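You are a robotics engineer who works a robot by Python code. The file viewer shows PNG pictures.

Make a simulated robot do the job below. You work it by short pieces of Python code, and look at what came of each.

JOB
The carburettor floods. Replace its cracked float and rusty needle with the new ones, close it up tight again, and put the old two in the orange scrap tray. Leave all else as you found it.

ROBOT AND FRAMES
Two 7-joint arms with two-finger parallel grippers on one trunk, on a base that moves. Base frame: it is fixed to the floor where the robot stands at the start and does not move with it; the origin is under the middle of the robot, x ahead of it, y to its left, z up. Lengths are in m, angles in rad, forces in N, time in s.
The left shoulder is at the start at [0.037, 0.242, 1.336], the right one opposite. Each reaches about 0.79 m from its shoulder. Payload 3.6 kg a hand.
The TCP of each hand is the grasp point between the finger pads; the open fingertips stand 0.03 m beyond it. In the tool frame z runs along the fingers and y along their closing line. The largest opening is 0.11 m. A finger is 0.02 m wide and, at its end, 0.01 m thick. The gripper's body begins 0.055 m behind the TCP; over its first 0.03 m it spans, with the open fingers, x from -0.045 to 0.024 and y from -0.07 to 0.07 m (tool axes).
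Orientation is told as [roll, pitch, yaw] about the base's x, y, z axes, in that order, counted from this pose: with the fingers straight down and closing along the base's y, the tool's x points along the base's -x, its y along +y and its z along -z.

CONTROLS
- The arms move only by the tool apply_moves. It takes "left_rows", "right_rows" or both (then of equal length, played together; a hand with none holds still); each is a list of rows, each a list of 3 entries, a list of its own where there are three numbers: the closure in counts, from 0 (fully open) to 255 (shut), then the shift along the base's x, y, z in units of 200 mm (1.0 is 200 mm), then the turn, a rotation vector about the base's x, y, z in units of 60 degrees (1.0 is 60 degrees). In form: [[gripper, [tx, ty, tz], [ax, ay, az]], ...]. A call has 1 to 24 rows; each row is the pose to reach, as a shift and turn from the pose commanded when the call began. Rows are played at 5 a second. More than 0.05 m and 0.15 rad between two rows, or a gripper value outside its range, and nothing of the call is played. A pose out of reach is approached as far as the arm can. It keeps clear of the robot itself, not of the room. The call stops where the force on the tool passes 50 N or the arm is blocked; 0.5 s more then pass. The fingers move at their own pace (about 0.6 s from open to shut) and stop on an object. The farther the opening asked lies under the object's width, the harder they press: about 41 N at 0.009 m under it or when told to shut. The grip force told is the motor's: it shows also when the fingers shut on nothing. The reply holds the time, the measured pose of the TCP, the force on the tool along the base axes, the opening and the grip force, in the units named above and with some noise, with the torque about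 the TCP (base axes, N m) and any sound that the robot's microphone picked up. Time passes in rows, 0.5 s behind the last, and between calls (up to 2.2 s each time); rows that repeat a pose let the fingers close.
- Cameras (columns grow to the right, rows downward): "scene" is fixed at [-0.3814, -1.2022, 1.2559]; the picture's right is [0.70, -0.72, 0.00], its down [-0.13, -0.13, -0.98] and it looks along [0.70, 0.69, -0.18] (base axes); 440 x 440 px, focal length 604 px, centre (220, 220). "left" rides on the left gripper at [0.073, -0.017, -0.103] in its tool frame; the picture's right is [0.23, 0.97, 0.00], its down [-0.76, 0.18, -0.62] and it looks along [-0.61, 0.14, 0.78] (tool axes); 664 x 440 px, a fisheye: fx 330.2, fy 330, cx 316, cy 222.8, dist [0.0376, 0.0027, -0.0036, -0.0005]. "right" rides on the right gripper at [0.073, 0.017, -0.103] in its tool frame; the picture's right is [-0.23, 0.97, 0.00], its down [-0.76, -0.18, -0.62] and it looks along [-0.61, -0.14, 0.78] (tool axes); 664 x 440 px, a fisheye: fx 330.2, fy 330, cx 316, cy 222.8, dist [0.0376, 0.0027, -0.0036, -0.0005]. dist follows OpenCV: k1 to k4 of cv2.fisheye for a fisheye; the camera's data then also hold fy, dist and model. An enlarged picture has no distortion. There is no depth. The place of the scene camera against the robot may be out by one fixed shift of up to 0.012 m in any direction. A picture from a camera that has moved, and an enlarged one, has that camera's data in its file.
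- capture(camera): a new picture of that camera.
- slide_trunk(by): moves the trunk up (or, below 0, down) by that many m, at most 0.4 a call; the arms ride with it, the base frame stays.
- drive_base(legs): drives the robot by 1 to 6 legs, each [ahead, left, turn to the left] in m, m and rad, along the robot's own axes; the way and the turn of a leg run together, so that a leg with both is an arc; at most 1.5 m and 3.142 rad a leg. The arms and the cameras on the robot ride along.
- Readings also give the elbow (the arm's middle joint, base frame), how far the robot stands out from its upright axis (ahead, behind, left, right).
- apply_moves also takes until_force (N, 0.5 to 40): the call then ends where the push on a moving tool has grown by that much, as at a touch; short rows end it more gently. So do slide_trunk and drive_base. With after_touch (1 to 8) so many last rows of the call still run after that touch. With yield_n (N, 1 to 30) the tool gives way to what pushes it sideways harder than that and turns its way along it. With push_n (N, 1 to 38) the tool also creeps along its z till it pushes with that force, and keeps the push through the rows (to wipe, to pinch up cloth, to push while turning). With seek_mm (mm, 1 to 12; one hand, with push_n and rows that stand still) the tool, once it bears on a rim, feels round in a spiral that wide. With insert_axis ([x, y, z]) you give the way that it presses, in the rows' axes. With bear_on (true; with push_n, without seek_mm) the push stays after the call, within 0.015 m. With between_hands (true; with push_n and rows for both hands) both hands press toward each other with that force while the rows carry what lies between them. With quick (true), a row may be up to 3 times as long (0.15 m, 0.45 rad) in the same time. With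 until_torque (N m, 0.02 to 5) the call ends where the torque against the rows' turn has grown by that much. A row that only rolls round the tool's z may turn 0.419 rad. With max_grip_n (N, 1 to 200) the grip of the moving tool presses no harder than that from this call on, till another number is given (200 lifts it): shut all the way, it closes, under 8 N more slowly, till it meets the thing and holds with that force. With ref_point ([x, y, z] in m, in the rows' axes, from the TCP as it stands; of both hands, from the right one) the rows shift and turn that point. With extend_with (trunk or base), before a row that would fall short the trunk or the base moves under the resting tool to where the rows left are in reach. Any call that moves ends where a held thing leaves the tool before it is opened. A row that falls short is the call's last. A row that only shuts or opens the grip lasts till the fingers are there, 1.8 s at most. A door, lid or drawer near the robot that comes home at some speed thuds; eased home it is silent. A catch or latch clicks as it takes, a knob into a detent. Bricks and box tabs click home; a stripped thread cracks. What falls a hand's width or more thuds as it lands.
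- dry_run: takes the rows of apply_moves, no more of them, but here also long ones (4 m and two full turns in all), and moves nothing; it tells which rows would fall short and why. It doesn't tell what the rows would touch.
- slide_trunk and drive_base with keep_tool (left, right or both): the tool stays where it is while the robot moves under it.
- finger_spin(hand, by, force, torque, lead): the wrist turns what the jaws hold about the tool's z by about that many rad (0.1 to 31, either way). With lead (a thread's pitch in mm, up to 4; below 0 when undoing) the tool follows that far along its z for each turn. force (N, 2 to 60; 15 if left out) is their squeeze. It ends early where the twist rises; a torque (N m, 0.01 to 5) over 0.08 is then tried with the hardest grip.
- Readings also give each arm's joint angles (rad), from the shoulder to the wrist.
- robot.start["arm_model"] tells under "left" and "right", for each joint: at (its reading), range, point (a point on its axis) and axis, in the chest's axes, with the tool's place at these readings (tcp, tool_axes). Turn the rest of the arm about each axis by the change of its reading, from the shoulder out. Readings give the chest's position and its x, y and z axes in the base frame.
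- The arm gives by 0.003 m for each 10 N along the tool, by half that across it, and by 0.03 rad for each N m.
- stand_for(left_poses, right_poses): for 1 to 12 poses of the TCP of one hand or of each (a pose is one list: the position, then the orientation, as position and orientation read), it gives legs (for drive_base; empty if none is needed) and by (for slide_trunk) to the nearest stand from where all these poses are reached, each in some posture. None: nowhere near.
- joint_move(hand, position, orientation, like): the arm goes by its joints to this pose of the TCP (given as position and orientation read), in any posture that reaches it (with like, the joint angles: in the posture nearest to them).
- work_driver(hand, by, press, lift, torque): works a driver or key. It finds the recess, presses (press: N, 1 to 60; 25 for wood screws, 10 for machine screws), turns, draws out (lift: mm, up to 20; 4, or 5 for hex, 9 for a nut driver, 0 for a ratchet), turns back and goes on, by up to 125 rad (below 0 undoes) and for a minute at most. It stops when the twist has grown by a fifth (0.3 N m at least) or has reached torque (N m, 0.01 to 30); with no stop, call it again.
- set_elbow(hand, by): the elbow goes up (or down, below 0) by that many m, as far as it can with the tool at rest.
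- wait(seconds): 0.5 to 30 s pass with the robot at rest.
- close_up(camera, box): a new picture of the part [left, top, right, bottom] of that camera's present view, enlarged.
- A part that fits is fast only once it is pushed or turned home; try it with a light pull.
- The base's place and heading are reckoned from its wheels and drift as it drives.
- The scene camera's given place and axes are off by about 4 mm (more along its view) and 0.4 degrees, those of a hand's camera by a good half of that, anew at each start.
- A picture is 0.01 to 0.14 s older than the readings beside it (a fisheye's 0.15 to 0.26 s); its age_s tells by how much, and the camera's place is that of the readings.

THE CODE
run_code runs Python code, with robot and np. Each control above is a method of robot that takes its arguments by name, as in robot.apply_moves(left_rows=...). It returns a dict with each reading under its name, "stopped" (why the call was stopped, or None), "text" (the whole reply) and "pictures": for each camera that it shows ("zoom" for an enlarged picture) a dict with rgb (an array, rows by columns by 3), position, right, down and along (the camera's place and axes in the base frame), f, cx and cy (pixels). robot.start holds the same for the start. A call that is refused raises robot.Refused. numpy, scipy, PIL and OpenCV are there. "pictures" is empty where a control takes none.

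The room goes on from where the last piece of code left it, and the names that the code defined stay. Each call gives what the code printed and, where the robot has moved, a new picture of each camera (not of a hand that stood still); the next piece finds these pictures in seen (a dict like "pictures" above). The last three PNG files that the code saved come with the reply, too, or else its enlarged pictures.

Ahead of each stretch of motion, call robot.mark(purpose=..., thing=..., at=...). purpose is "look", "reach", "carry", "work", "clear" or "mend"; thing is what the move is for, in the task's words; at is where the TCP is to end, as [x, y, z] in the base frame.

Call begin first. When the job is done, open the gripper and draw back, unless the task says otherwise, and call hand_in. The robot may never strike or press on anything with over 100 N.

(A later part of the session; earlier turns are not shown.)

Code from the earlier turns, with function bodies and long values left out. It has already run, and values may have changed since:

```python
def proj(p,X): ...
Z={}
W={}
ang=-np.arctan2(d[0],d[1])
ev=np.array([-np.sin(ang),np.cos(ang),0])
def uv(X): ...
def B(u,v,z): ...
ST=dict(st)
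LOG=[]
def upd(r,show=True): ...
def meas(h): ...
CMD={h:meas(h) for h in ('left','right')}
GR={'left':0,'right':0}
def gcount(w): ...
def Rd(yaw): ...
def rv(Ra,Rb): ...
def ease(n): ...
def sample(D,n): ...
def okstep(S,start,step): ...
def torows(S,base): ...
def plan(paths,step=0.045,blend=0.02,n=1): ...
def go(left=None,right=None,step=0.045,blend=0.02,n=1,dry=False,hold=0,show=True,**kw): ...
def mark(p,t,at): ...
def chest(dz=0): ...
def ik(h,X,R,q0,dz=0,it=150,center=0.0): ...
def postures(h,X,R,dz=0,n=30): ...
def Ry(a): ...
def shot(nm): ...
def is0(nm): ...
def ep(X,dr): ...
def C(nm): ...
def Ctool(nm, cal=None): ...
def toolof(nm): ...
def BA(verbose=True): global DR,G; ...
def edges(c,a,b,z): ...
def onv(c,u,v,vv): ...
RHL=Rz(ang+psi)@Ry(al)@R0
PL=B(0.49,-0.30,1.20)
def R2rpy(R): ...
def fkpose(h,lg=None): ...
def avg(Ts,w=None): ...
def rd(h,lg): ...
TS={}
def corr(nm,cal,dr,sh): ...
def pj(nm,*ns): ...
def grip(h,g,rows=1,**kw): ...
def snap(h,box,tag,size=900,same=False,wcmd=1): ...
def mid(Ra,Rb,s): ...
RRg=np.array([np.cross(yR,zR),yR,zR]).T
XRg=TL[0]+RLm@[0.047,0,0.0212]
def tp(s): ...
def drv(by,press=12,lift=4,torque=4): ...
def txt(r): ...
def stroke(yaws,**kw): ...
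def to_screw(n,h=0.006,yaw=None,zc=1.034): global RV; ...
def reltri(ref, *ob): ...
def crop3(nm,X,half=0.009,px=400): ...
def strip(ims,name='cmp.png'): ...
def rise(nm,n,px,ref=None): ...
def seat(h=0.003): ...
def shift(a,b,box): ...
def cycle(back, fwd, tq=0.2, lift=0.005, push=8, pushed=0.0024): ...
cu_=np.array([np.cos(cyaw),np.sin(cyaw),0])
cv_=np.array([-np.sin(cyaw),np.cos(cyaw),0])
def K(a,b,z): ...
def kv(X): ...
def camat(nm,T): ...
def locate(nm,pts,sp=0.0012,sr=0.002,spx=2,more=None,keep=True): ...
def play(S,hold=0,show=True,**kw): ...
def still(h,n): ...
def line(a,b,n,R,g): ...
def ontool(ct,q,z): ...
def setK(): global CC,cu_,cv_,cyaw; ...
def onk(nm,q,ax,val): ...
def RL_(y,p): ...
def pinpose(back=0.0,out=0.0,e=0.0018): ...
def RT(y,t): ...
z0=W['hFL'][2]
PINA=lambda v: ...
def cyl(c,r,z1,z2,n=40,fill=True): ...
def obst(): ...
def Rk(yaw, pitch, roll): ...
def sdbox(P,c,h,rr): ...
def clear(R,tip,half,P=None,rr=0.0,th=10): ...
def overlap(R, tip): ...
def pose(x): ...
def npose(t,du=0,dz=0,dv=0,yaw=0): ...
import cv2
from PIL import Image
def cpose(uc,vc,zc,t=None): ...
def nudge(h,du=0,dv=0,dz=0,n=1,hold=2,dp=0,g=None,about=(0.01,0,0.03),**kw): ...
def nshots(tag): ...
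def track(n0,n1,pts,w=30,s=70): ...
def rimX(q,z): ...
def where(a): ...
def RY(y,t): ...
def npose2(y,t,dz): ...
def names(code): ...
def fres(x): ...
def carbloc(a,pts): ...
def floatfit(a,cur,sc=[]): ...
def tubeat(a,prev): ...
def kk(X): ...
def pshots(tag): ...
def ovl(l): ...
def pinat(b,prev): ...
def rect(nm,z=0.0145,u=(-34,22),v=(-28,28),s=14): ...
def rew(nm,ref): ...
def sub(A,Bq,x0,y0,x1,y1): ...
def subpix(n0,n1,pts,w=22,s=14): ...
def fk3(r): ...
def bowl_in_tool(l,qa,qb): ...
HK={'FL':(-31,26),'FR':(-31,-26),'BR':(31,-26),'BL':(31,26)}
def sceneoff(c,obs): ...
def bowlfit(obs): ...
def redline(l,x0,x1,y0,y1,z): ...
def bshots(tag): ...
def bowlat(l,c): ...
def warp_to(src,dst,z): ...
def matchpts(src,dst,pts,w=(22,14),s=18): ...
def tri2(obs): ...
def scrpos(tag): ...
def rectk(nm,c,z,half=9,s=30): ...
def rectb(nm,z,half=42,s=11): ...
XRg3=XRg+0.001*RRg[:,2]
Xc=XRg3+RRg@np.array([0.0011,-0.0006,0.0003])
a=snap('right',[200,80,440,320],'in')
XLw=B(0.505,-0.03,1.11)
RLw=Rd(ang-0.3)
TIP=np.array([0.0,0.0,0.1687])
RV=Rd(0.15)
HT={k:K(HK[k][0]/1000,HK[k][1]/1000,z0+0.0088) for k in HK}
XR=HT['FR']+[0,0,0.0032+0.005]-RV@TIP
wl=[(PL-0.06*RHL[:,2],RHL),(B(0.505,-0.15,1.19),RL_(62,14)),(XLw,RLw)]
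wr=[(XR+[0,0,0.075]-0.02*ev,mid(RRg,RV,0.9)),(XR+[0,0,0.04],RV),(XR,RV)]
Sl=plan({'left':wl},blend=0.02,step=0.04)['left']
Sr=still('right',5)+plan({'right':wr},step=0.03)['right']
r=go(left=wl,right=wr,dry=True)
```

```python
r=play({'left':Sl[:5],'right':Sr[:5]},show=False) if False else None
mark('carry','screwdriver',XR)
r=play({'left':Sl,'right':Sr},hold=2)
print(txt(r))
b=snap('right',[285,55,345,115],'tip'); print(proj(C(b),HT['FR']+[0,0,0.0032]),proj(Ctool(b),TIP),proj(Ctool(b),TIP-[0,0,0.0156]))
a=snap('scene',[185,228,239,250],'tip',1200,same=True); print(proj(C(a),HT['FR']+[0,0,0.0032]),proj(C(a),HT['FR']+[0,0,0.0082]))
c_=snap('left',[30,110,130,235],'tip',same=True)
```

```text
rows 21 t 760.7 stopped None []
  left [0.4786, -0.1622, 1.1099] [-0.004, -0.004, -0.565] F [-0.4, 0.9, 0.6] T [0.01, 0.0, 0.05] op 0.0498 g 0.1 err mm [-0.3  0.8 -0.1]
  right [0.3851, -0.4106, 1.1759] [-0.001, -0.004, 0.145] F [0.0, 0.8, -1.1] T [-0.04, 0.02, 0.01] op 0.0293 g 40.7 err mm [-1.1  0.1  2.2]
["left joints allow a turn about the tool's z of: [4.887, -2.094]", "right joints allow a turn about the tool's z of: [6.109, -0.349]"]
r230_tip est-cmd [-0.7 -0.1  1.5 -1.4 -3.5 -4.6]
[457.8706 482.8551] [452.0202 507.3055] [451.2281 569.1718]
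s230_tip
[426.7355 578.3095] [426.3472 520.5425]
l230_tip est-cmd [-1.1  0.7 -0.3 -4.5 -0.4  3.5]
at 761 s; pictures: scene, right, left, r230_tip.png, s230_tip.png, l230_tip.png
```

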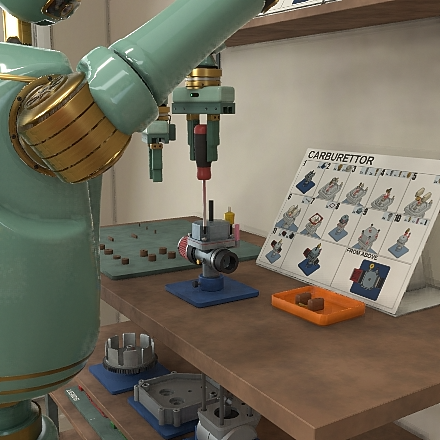

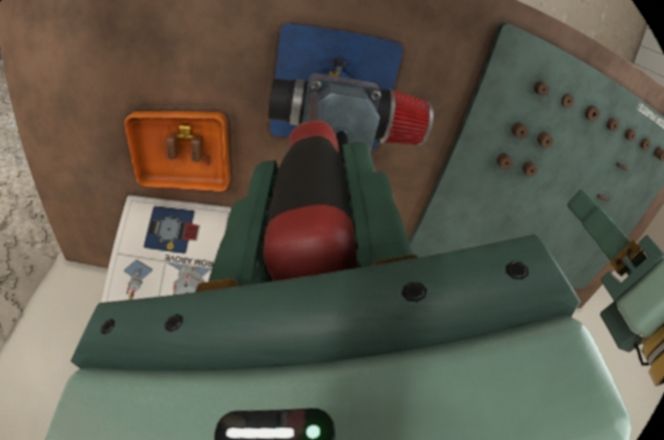

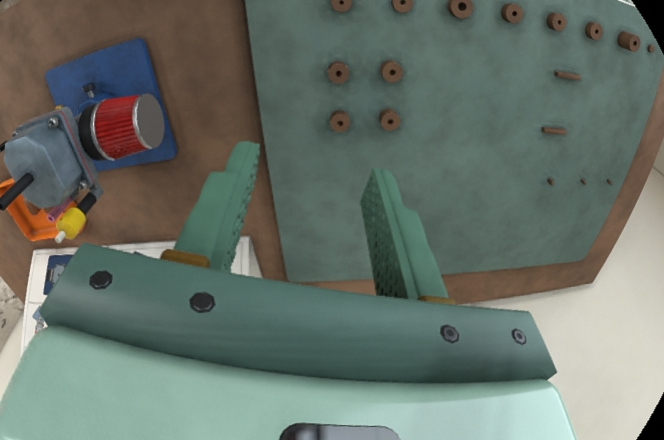

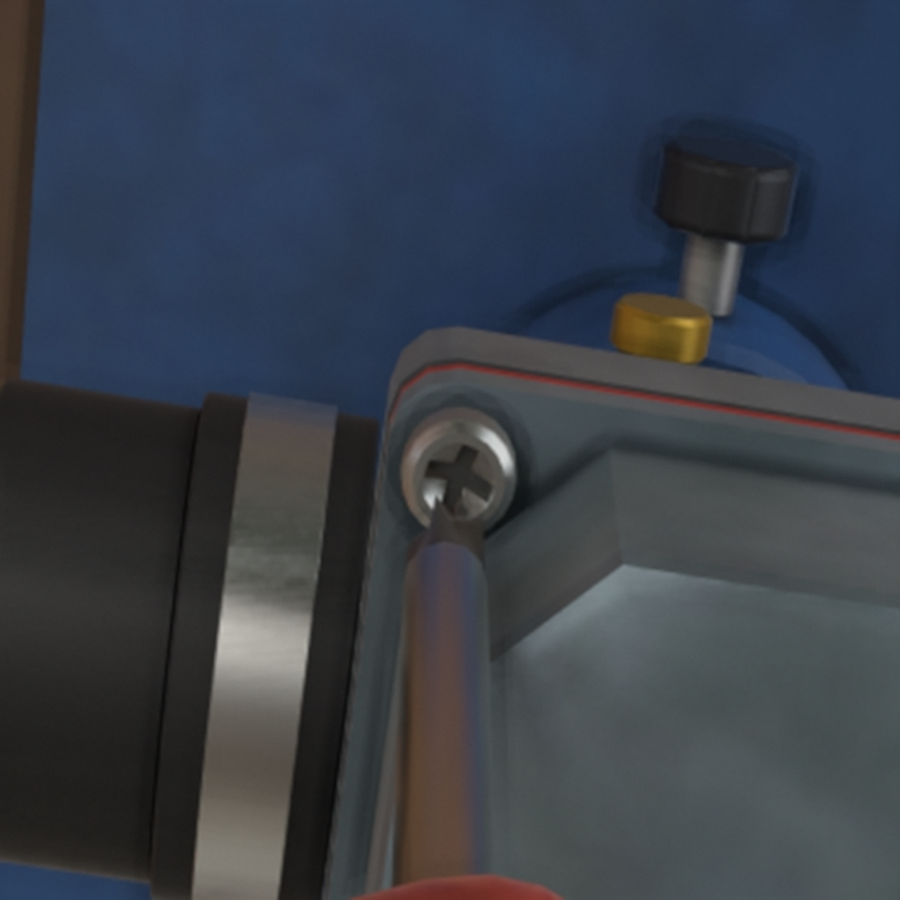

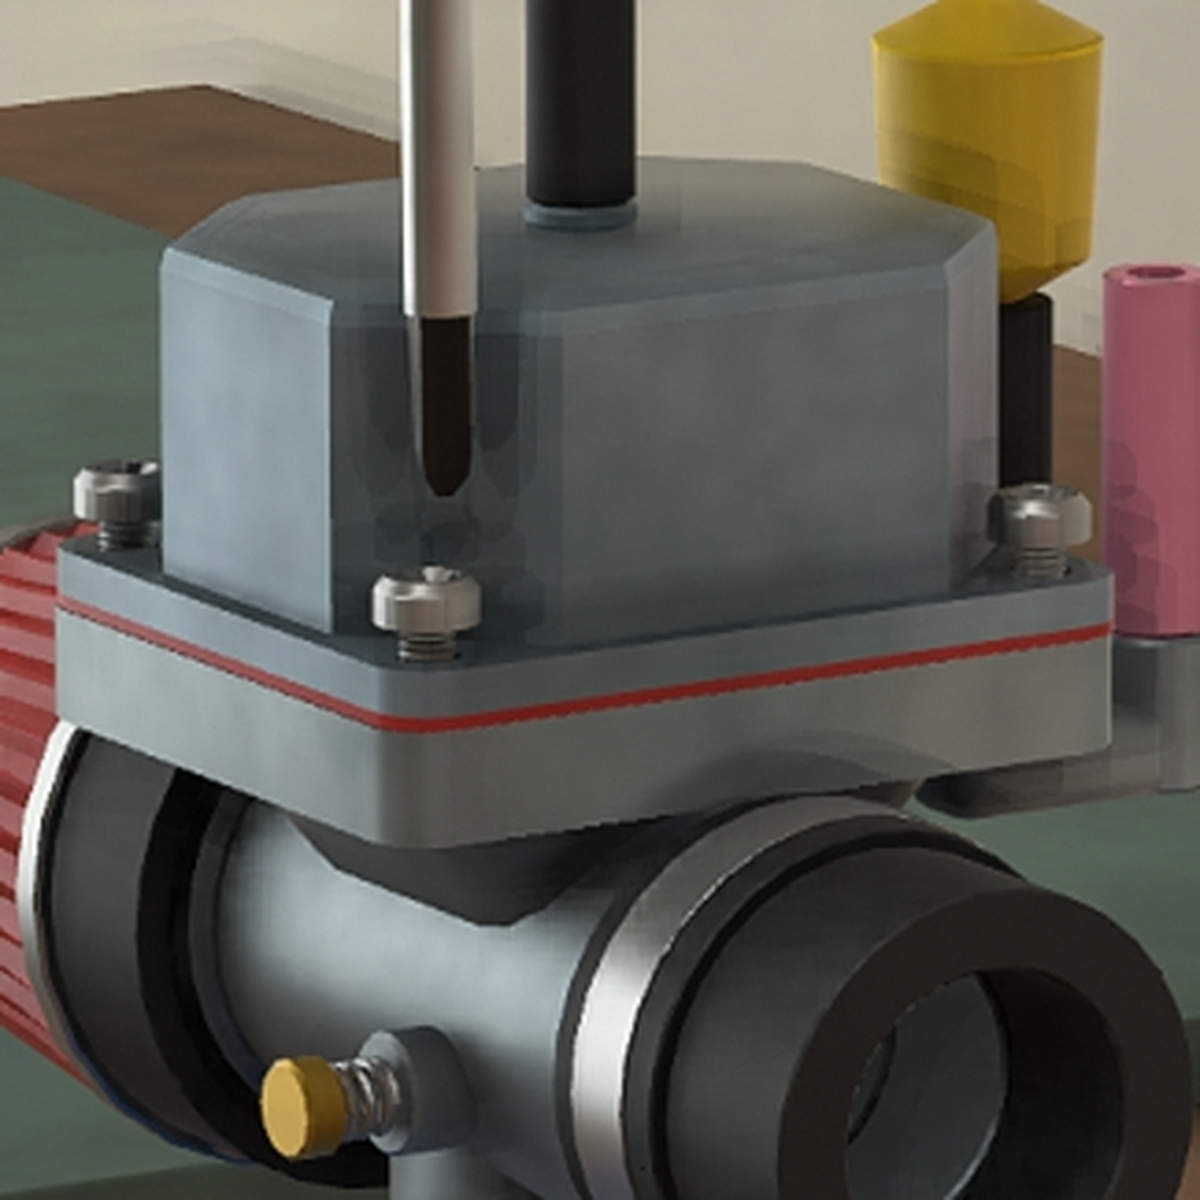

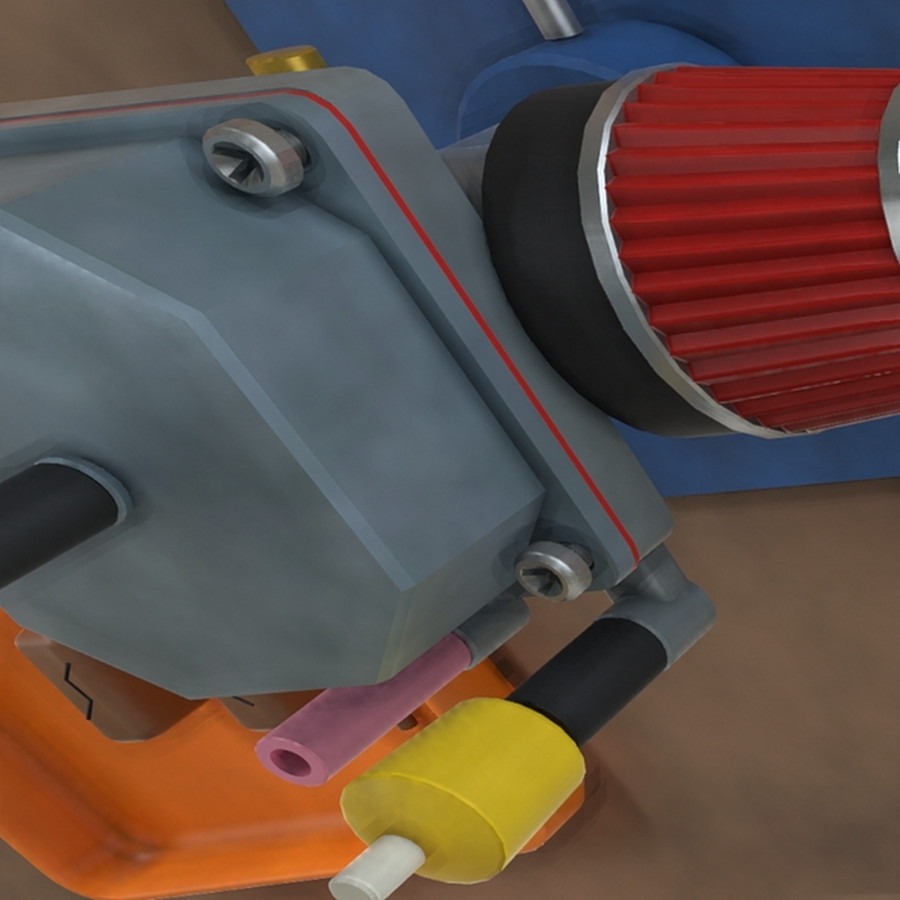

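```python
ref=HT['FR']+[0,0,0.0032]
Xb,e=reltri(ref,(a,(427,575),(440,313)),(b,(458,478),(446,572))); print(kk(Xb)-kk(ref),e)
Xt,e=reltri(ref,(a,(427,575),(444,495)),(b,(458,478),(445,509))); print(kk(Xt)-kk(ref),e)
T=TS[shot(b)]; print('tool frame',np.round(T[1].T@(Xt-T[0])*1000,2),np.round(T[1].T@(Xb-T[0])*1000,2))
ct=Ctool(b); print(np.round(ontool(ct,(445,509),0.1687)*1000,2),np.round(ontool(ct,(446,572),0.1531)*1000,2))
print('old',Z['r10_tip']['f'],Z[b]['f']); 
Image.fromarray(np.hstack([warp if False else Z['r10_tip']['rgb'],Z[b]['rgb']])).save('cmp.png')
s_=snap('scene',[250,140,440,330],'sheet',1400)
```

```text
[ 0.67 -0.85 22.62] [0.0002, 0.0002]
[ 0.77 -1.04  6.95] [0.0003, 0.0003]
tool frame [ -0.34  -0.82 167.93] [ -0.37  -0.63 152.26]
[  0.    -0.55 168.7 ] [ -0.11  -0.42 153.1 ]
old 2490.0451807228915 3357.379518072289
s231_sheet
at 761 s; pictures: cmp.png, s231_sheet.png
```

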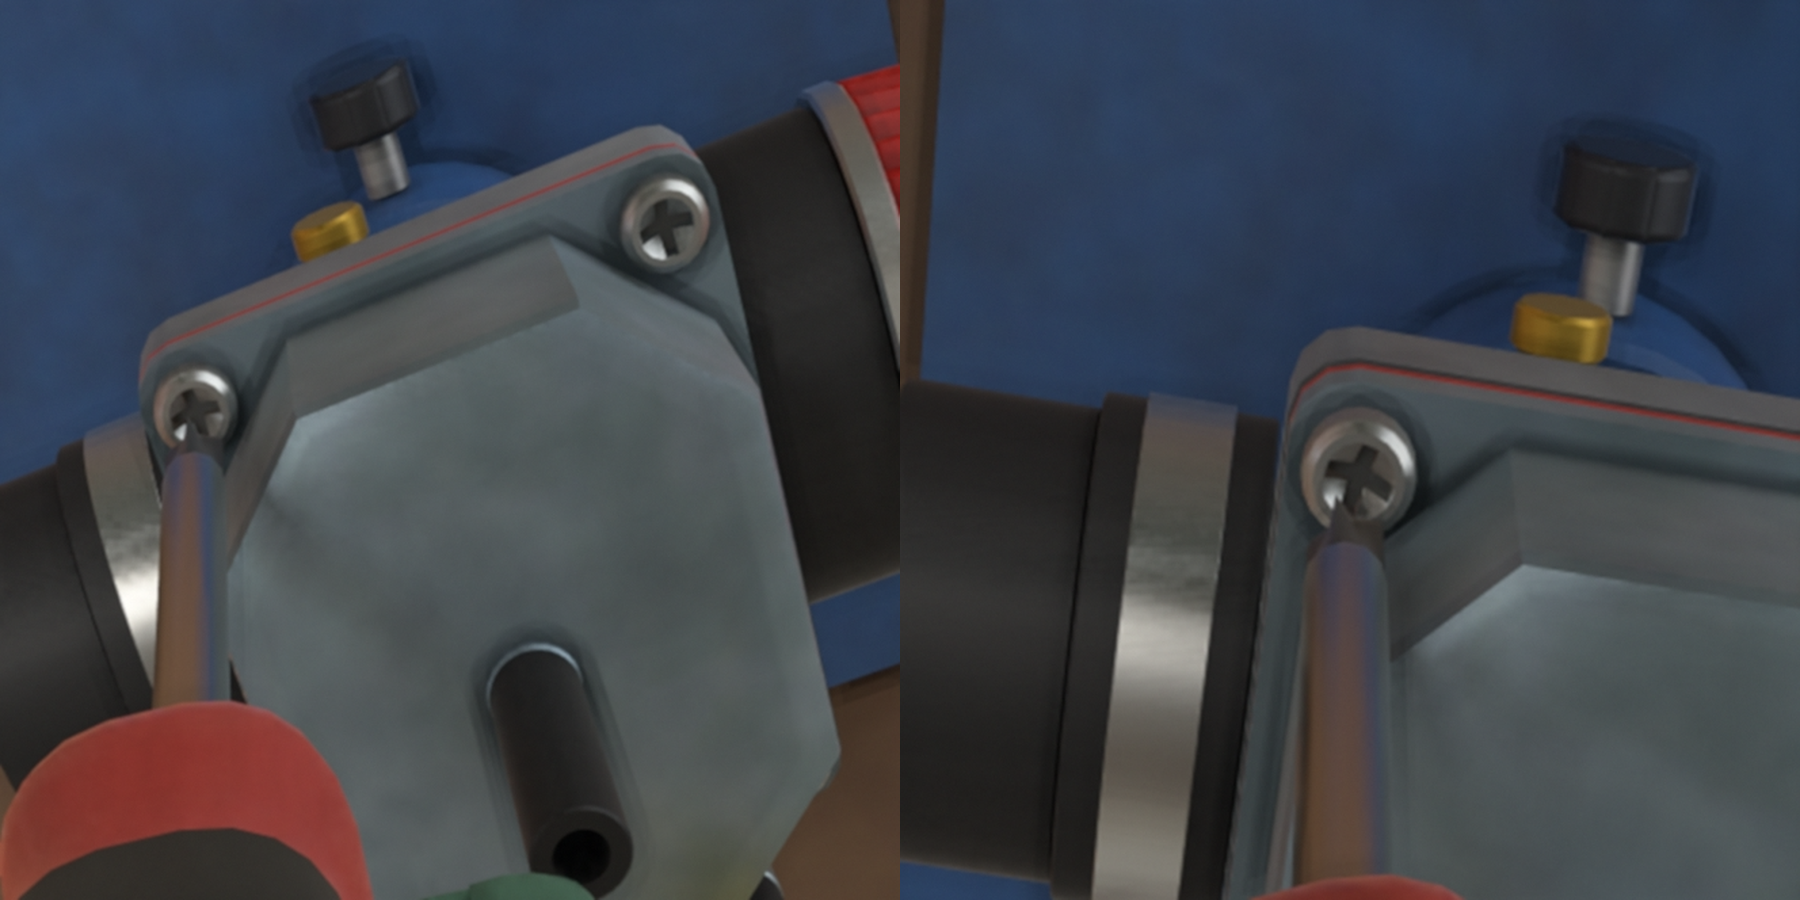

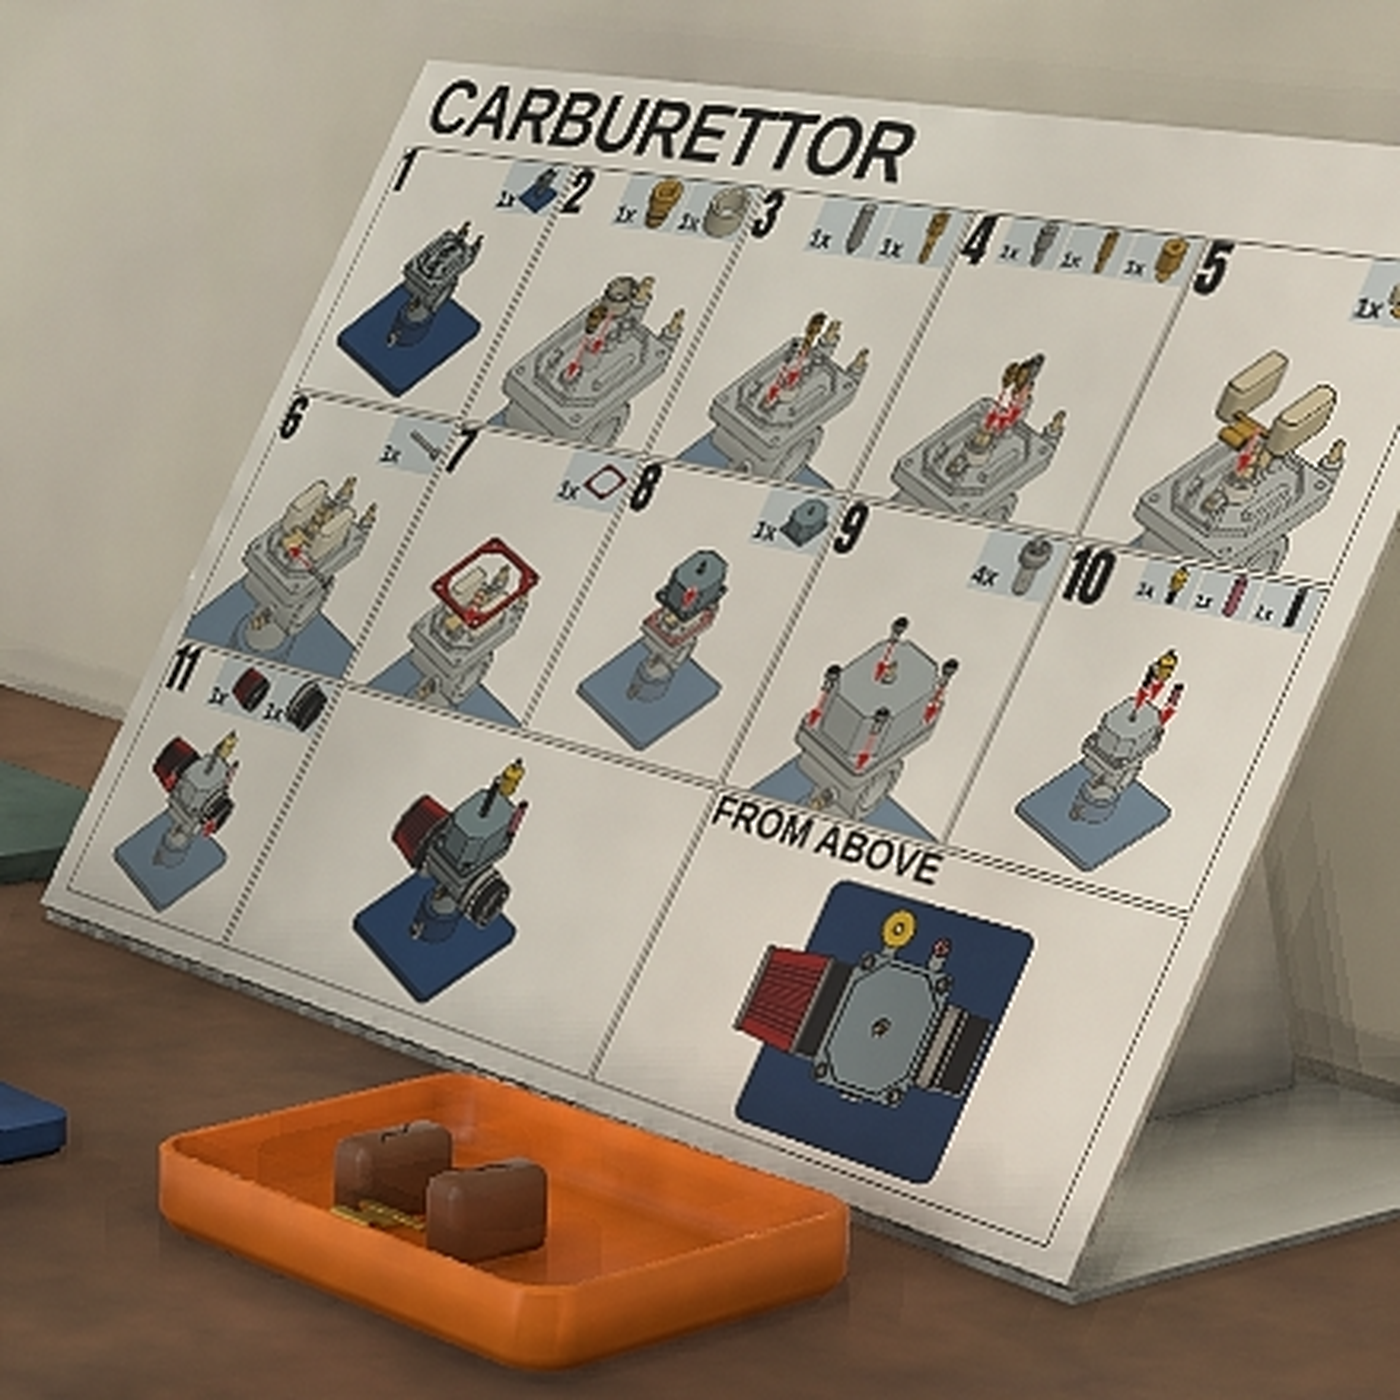

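```python
TIP=np.array([-0.0001,-0.0005,0.168])
def yrow(y,dz=0): return [255,[0,0,float(dz/0.2)],[0,0,float(y/(np.pi/3))]]
def ramp(total,vmax=0.39,ends=(0.15,0.3)):
    s=np.sign(total); T=abs(total); e=[x for x in ends if x<vmax]; midn=int(np.ceil((T-2*sum(e))/vmax))
    st=e+[(T-2*sum(e))/midn]*midn+e[::-1]; return list(s*np.cumsum(st))
def brief(r): print('  t',r['time_s'],r['right_position'],r['right_orientation'],'F',r['right_wrist_force'],'T',r['right_wrist_torque'],'op',r['right_opening'],[l for l in txt(r) if 'left joints' not in l])
def fwd(yaws,push=8,tq=0.15,wait=3):
    r=robot.apply_moves(right_rows=[yrow(0)]*wait+[yrow(y) for y in yaws],push_n=push,until_torque=tq); upd(r,False); brief(r); CMD['right']=avg([meas('right'),fkpose('right')]); return r
def back(ang_=1.5*np.pi,up=0.0078,down=0.0028):
    ys=ramp(ang_)
    rows=[yrow(0,up*0.55),yrow(0,up)]+[yrow(y,up) for y in ys]+[yrow(ang_,(up+down)/2),yrow(ang_,down)]
    r=robot.apply_moves(right_rows=rows); upd(r,False); brief(r); return r
def headz(nm,k):
    box={'FR':(374,572,412,628),'BR':(1058,490,1094,545),'FL':(72,466,105,520)}[k]
    A=cv2.cvtColor(Z['s224_seated']['rgb'],cv2.COLOR_RGB2GRAY).astype(np.float32); Bq=cv2.cvtColor(rew(nm,'s224_seated'),cv2.COLOR_RGB2GRAY).astype(np.float32)
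    x0,y0,x1,y1=box; R=cv2.matchTemplate(Bq[y0-8:y1+48,x0-8:x1+8],A[y0:y1,x0:x1],cv2.TM_CCOEFF_NORMED); j,i=np.unravel_index(R.argmax(),R.shape)
    print(k,'sunk %.2f mm'%((j-8)/11.3),'dx',i-8,round(float(R.max()),2))
d=(-0.7*cu_+0.95*cv_)/1000
X0=CMD['right'][0]
mark('work','front right bowl screw',X0+d+[0,0,-0.009])
r=play({'right':[(X0+d*0.7+[0,0,-0.002],RV,255),(X0+d+[0,0,-0.005],RV,255),(X0+d+[0,0,-0.007],RV,255)]})
r=fwd(ramp(-5.2),wait=4)
a=snap('scene',[185,228,239,250],'t1',1200); headz(a,'FR')
b=snap('right',[285,55,345,115],'tip',same=True)
```

```text
rows 3 t 761.5 stopped None []
  right [0.3871, -0.4095, 1.1676] [-0.001, -0.004, 0.145] F [-0.4, 0.4, -0.4] T [0.03, 0.01, -0.03] op 0.0293 g 40.7 err mm [1.3 0.2 0.9]
  t 766.0 [0.3856, -0.4099, 1.164] [-0.002, 0.002, 1.226] F [0.0, -0.9, 6.2] T [-0.13, -0.01, 0.04] op 0.0293 ["right joints allow a turn about the tool's z of: [1.047, -5.585]"]
s232_t1
FR sunk 0.62 mm dx 0 0.95
r232_tip est-cmd [ 0.2 -0.  -0.1  0.6  0.3 -0.7]
at 766 s; pictures: scene, right, s232_t1.png, r232_tip.png
```

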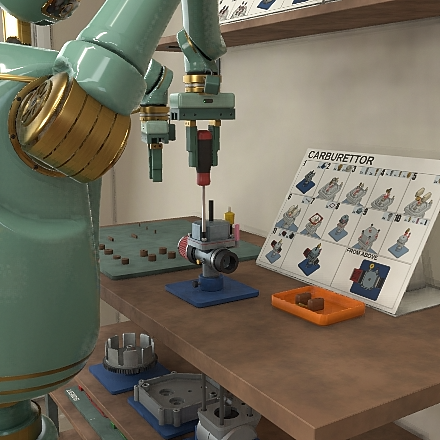

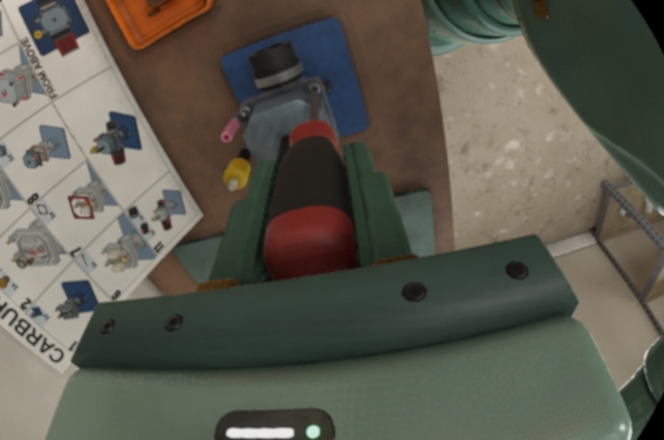

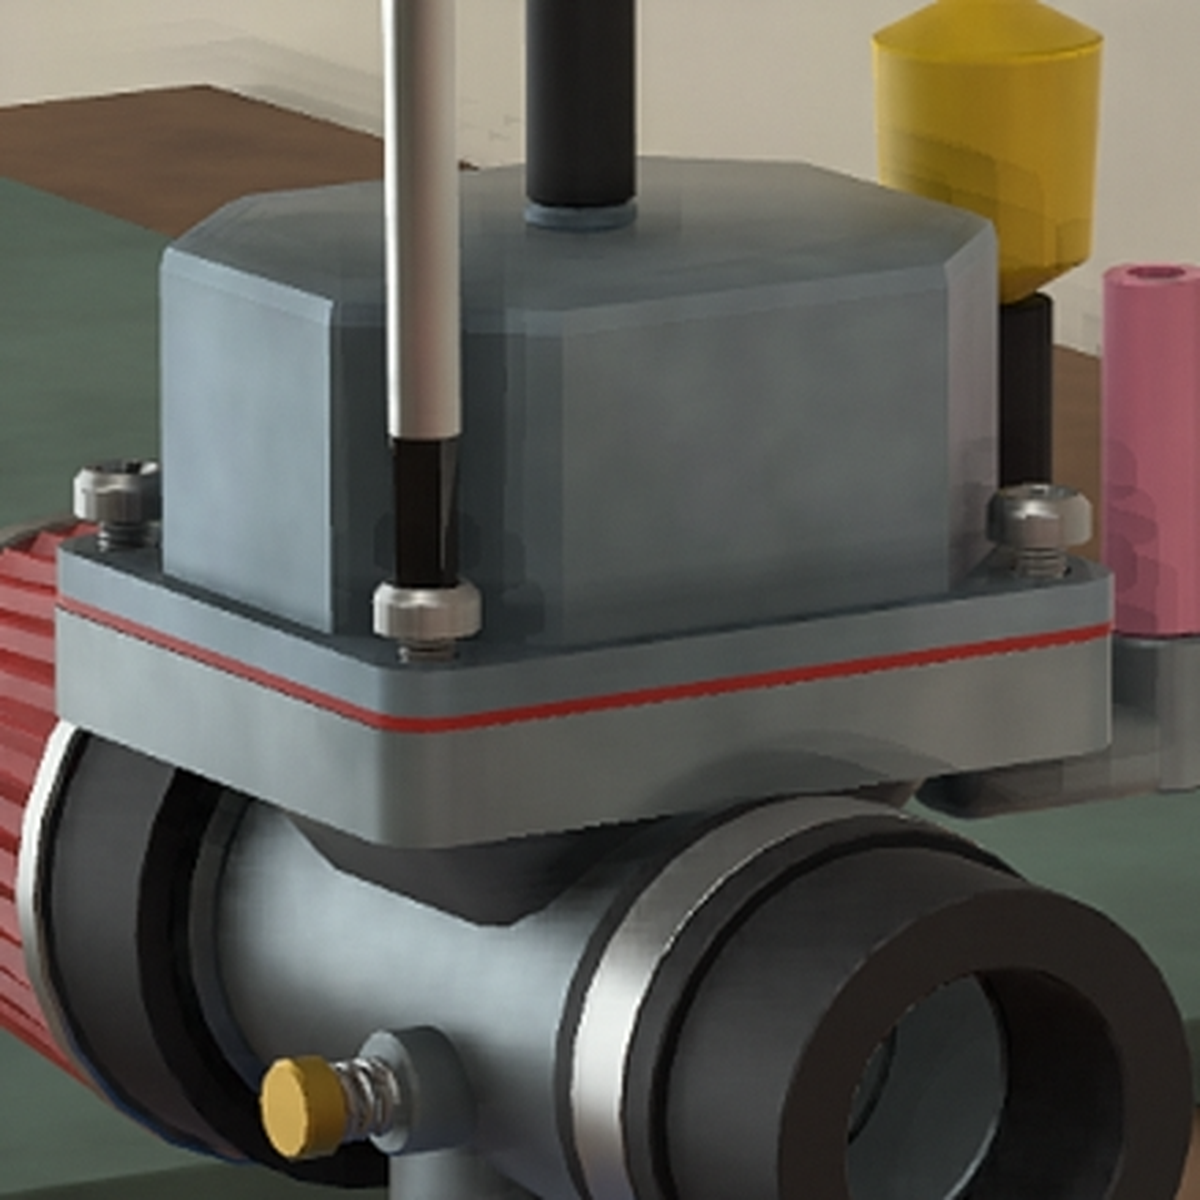

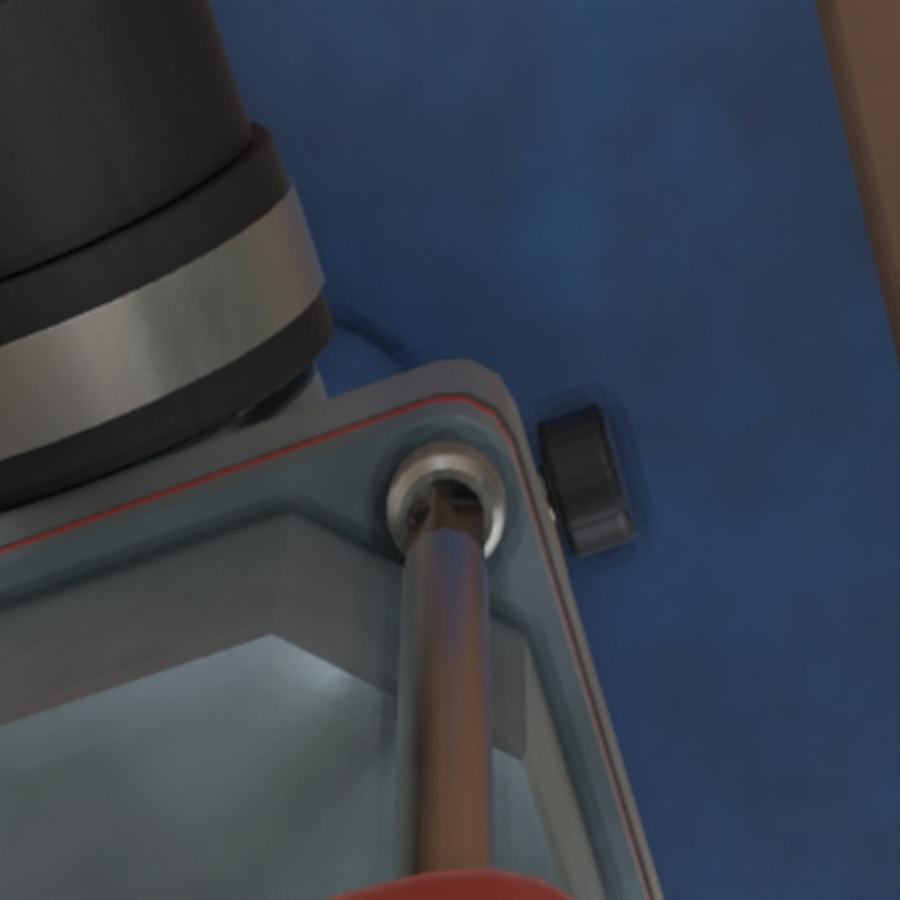

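```python
def strokes(n,k):
    for i in range(n):
        r=back()
        if r['stopped']: break
        r=fwd(ramp(-1.5*np.pi),wait=1)
        a=snap('scene',[185,228,239,250],'t',1200)
        if k in ('FR','BR','FL'): headz(a,k)
        if r['stopped']: break
    return r,a
r,a=strokes(3,'FR')
```

```text
t 769.9 [0.3857, -0.4102, 1.164] [0.001, -0.001, -0.345] F [0.2, -0.2, -0.4] T [0.01, -0.08, -0.01] op 0.0293 ["right joints allow a turn about the tool's z of: [5.76, -0.873]"]
  t 773.4 [0.3864, -0.4106, 1.1637] [0.0, 0.0, 1.232] F [0.9, -0.3, 8.3] T [-0.07, -0.06, 0.0] op 0.0293 ["right joints allow a turn about the tool's z of: [0.524, -5.585]"]
s233_t
FR sunk 1.24 mm dx 0 0.95
  t 777.3 [0.3865, -0.4089, 1.1652] [-0.001, -0.003, -0.34] F [2.2, -0.5, 3.2] T [-0.11, -0.15, -0.01] op 0.0293 ["right joints allow a turn about the tool's z of: [5.236, -0.873]"]
  t 780.8 [0.3862, -0.4104, 1.1637] [-0.004, 0.0, 1.226] F [0.5, -0.6, 6.1] T [-0.15, -0.2, -0.02] op 0.0293 ["right joints allow a turn about the tool's z of: [1.047, -5.585]"]
s234_t
FR sunk 1.86 mm dx 0 0.94
  t 784.9 [0.387, -0.4105, 1.1632] [0.0, 0.0, -0.345] F [0.9, -0.8, -1.5] T [-0.09, -0.08, 0.04] op 0.0293 ["right joints allow a turn about the tool's z of: [5.061, -0.873]"]
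  t 788.3 [0.3853, -0.4104, 1.1635] [-0.002, -0.002, 1.232] F [0.8, 0.4, 7.7] T [0.05, 0.02, 0.02] op 0.0293 ["right joints allow a turn about the tool's z of: [0.349, -5.585]"]
s235_t
FR sunk 2.48 mm dx 0 0.95
at 788 s; pictures: scene, s233_t.png, s234_t.png, s235_t.png
```

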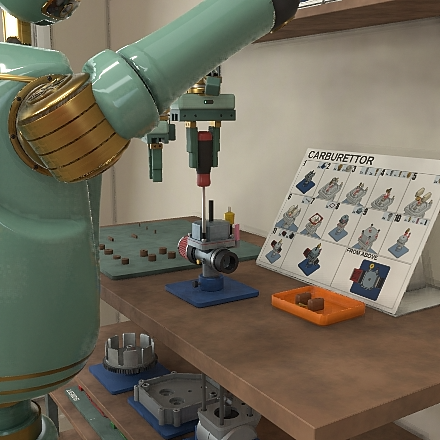

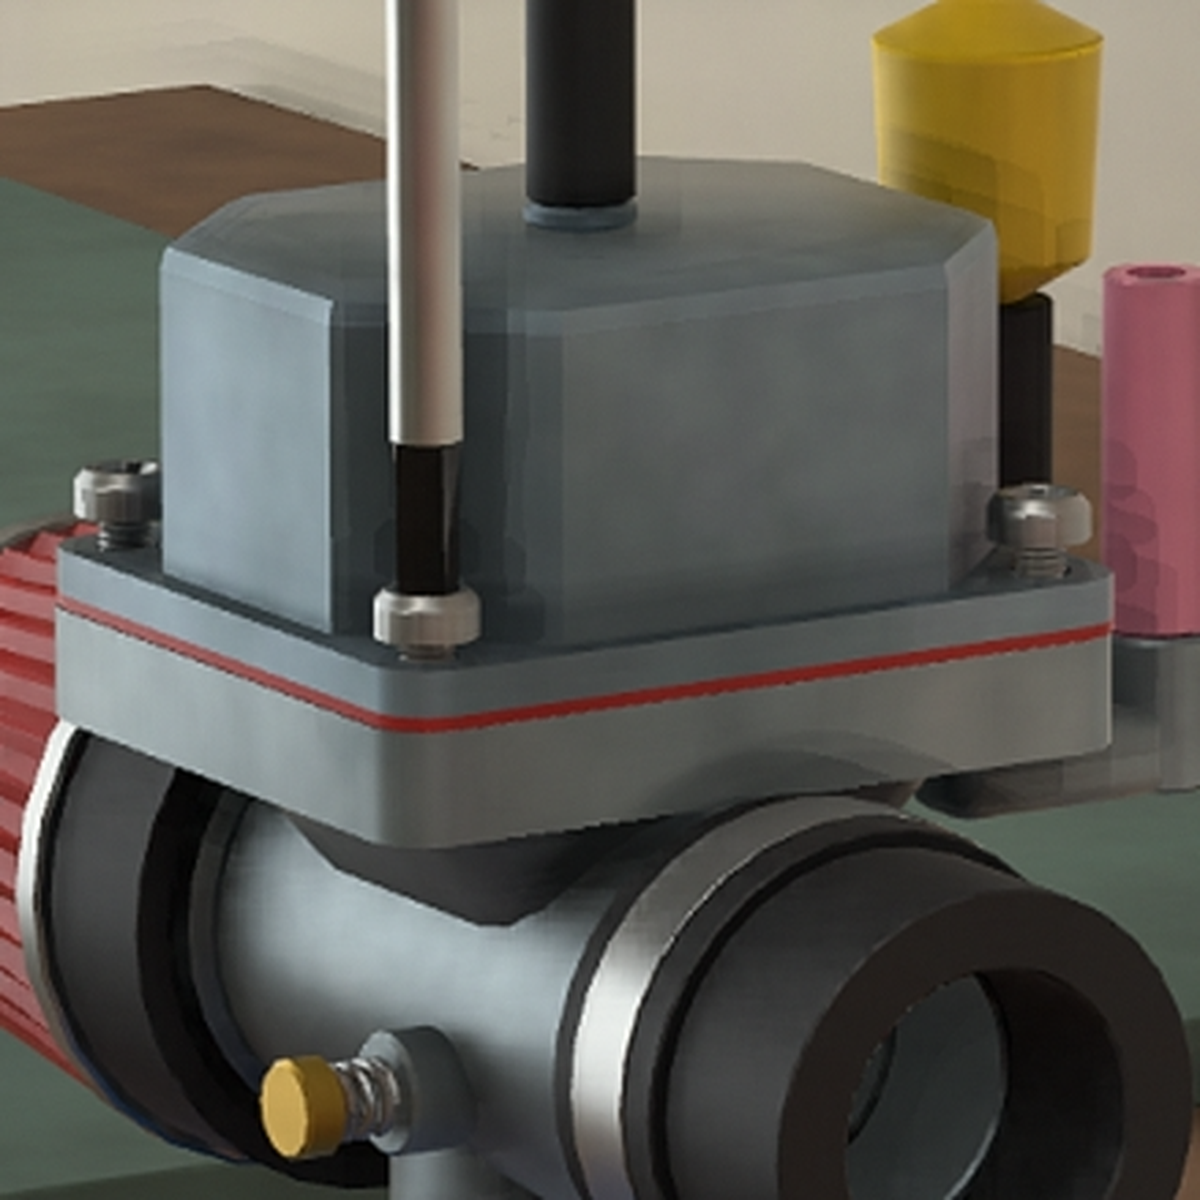

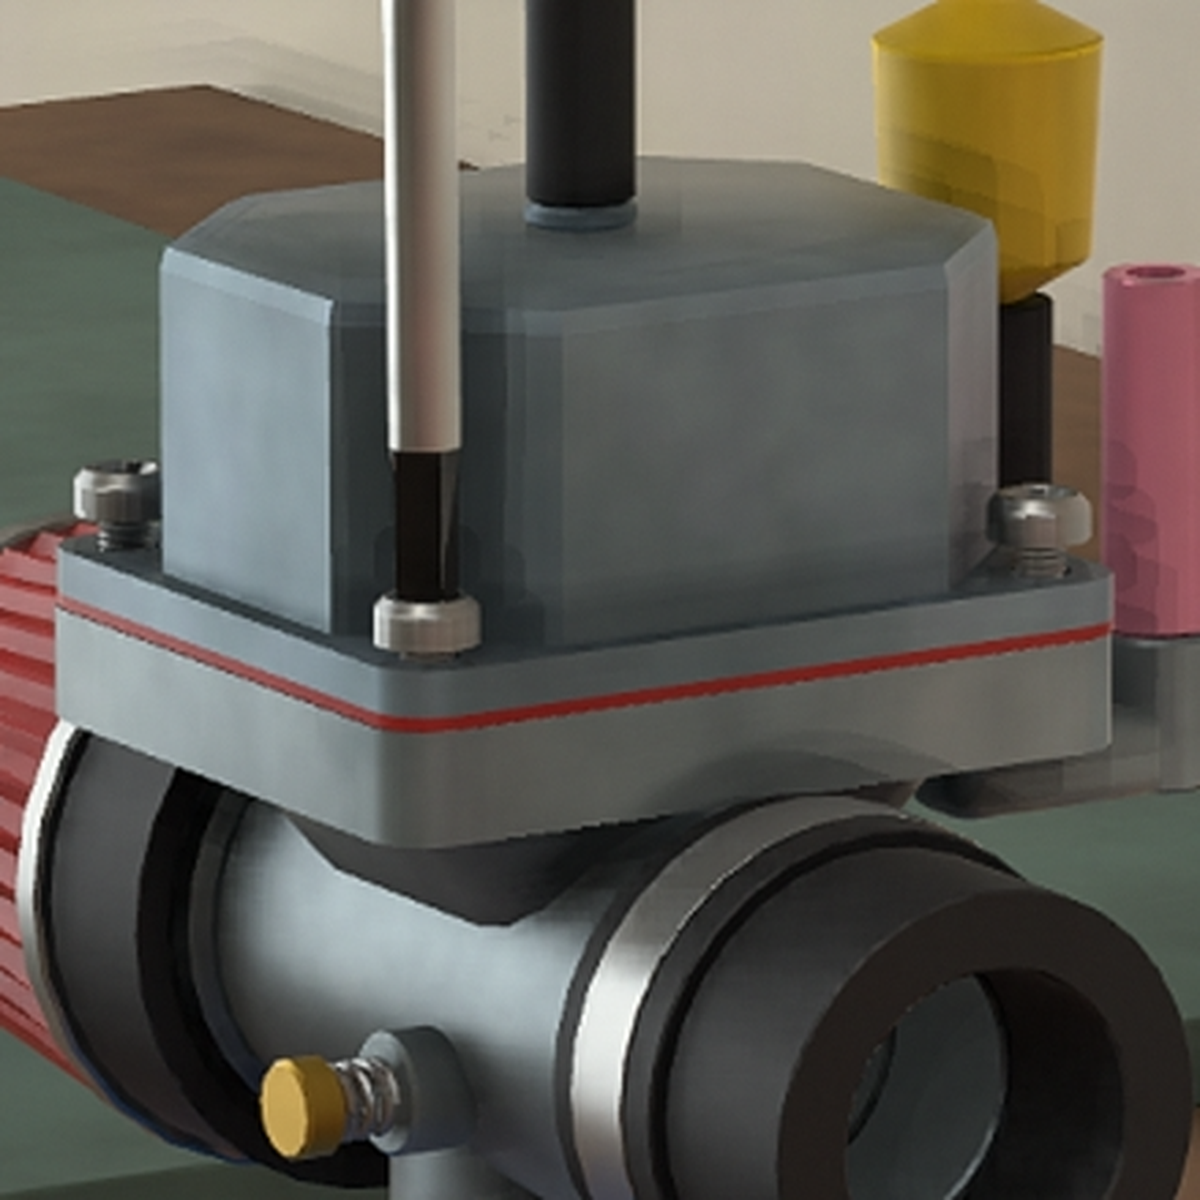

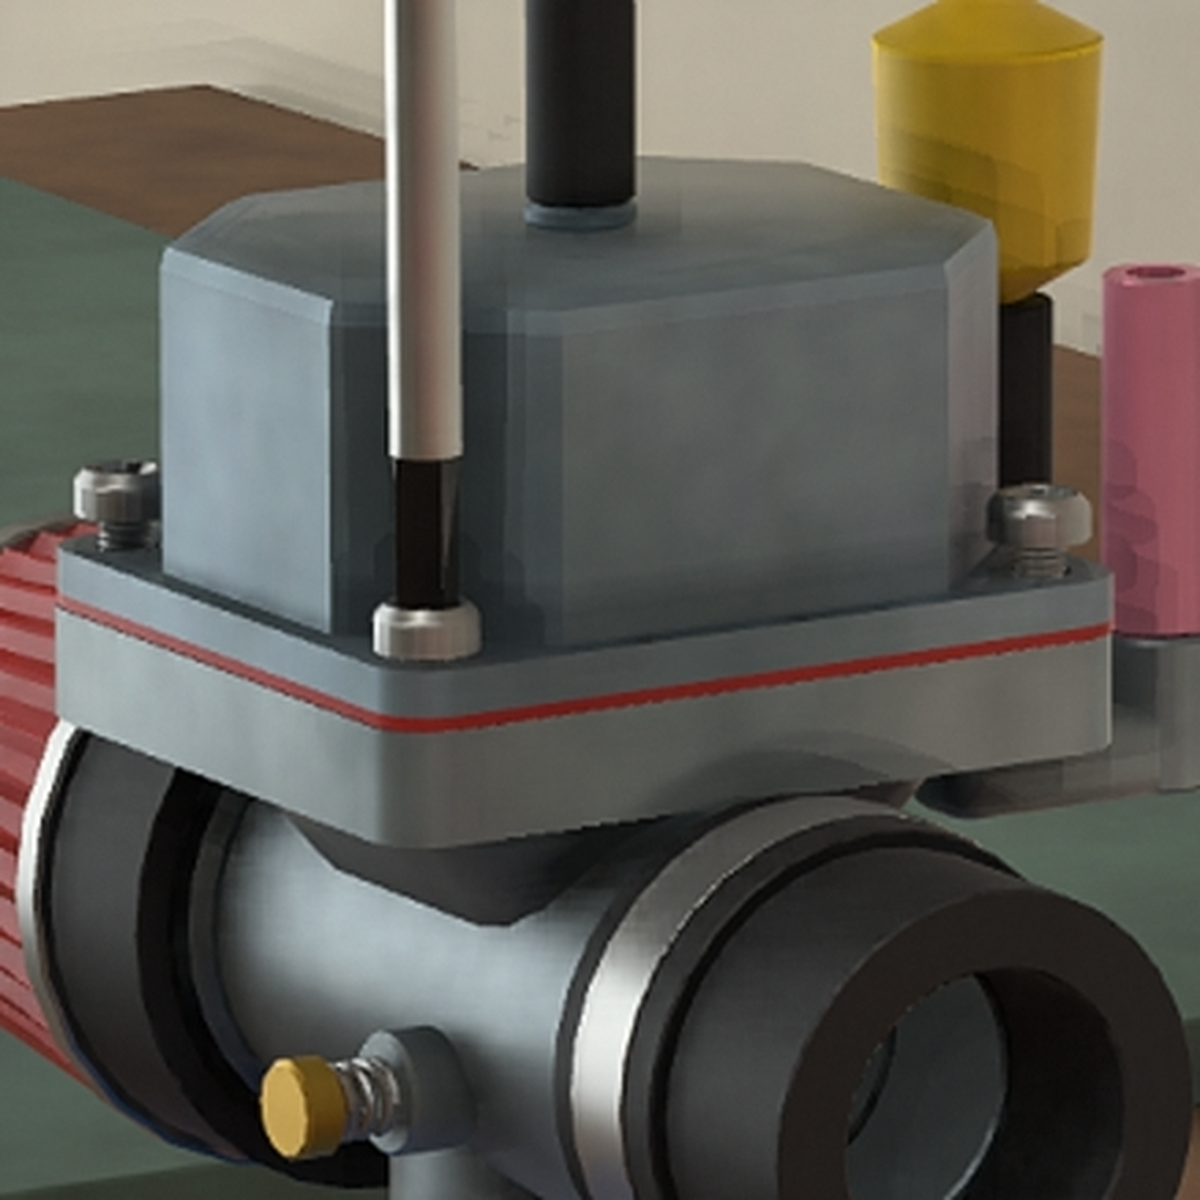

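```python
print([ (L_['time_s'],L_['right_elbow']) for L_ in LOG[-9:] if 'right_elbow' in L_], ST['right_joint angles'])
r=back()
ys=list(-np.cumsum([0.15,0.3]+[0.39]*7+[0.3,0.25,0.2,0.2,0.2,0.15,0.15,0.08])); print(ys[-1])
r=fwd(ys,push=10,tq=0.15,wait=1)
a=snap('scene',[185,228,239,250],'t',1200); headz(a,'FR'); print(r['right_elbow'])
```

```text
[(760.7, [0.2371, -0.6562, 1.4093]), (761.5, [0.2429, -0.654, 1.4071]), (766.0, [0.1845, -0.5821, 1.468]), (769.9, [0.2509, -0.6614, 1.3975]), (773.4, [0.2218, -0.6348, 1.433]), (777.3, [0.2501, -0.6653, 1.3874]), (780.8, [0.24, -0.6541, 1.4075]), (784.9, [0.2564, -0.6677, 1.3804]), (788.3, [0.2526, -0.6656, 1.3893])] [2.271, 0.094, -1.801, 1.634, -1.499, 1.67, 2.585]
  t 792.1 [0.3854, -0.4103, 1.1635] [0.002, -0.006, -0.344] F [0.7, -0.5, -0.4] T [-0.03, 0.01, 0.03] op 0.0293 ["right joints allow a turn about the tool's z of: [5.061, -0.873]"]
-4.710000000000002
  t 796.1 [0.3856, -0.4108, 1.1627] [-0.003, 0.001, 1.238] F [0.5, -0.5, 11.3] T [-0.07, 0.02, 0.04] op 0.0293 ["right joints allow a turn about the tool's z of: [0.349, -5.585]"]
s236_t
FR sunk 3.01 mm dx 0 0.94
[0.2642, -0.6695, 1.3742]
at 796 s; pictures: scene, s236_t.png
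```

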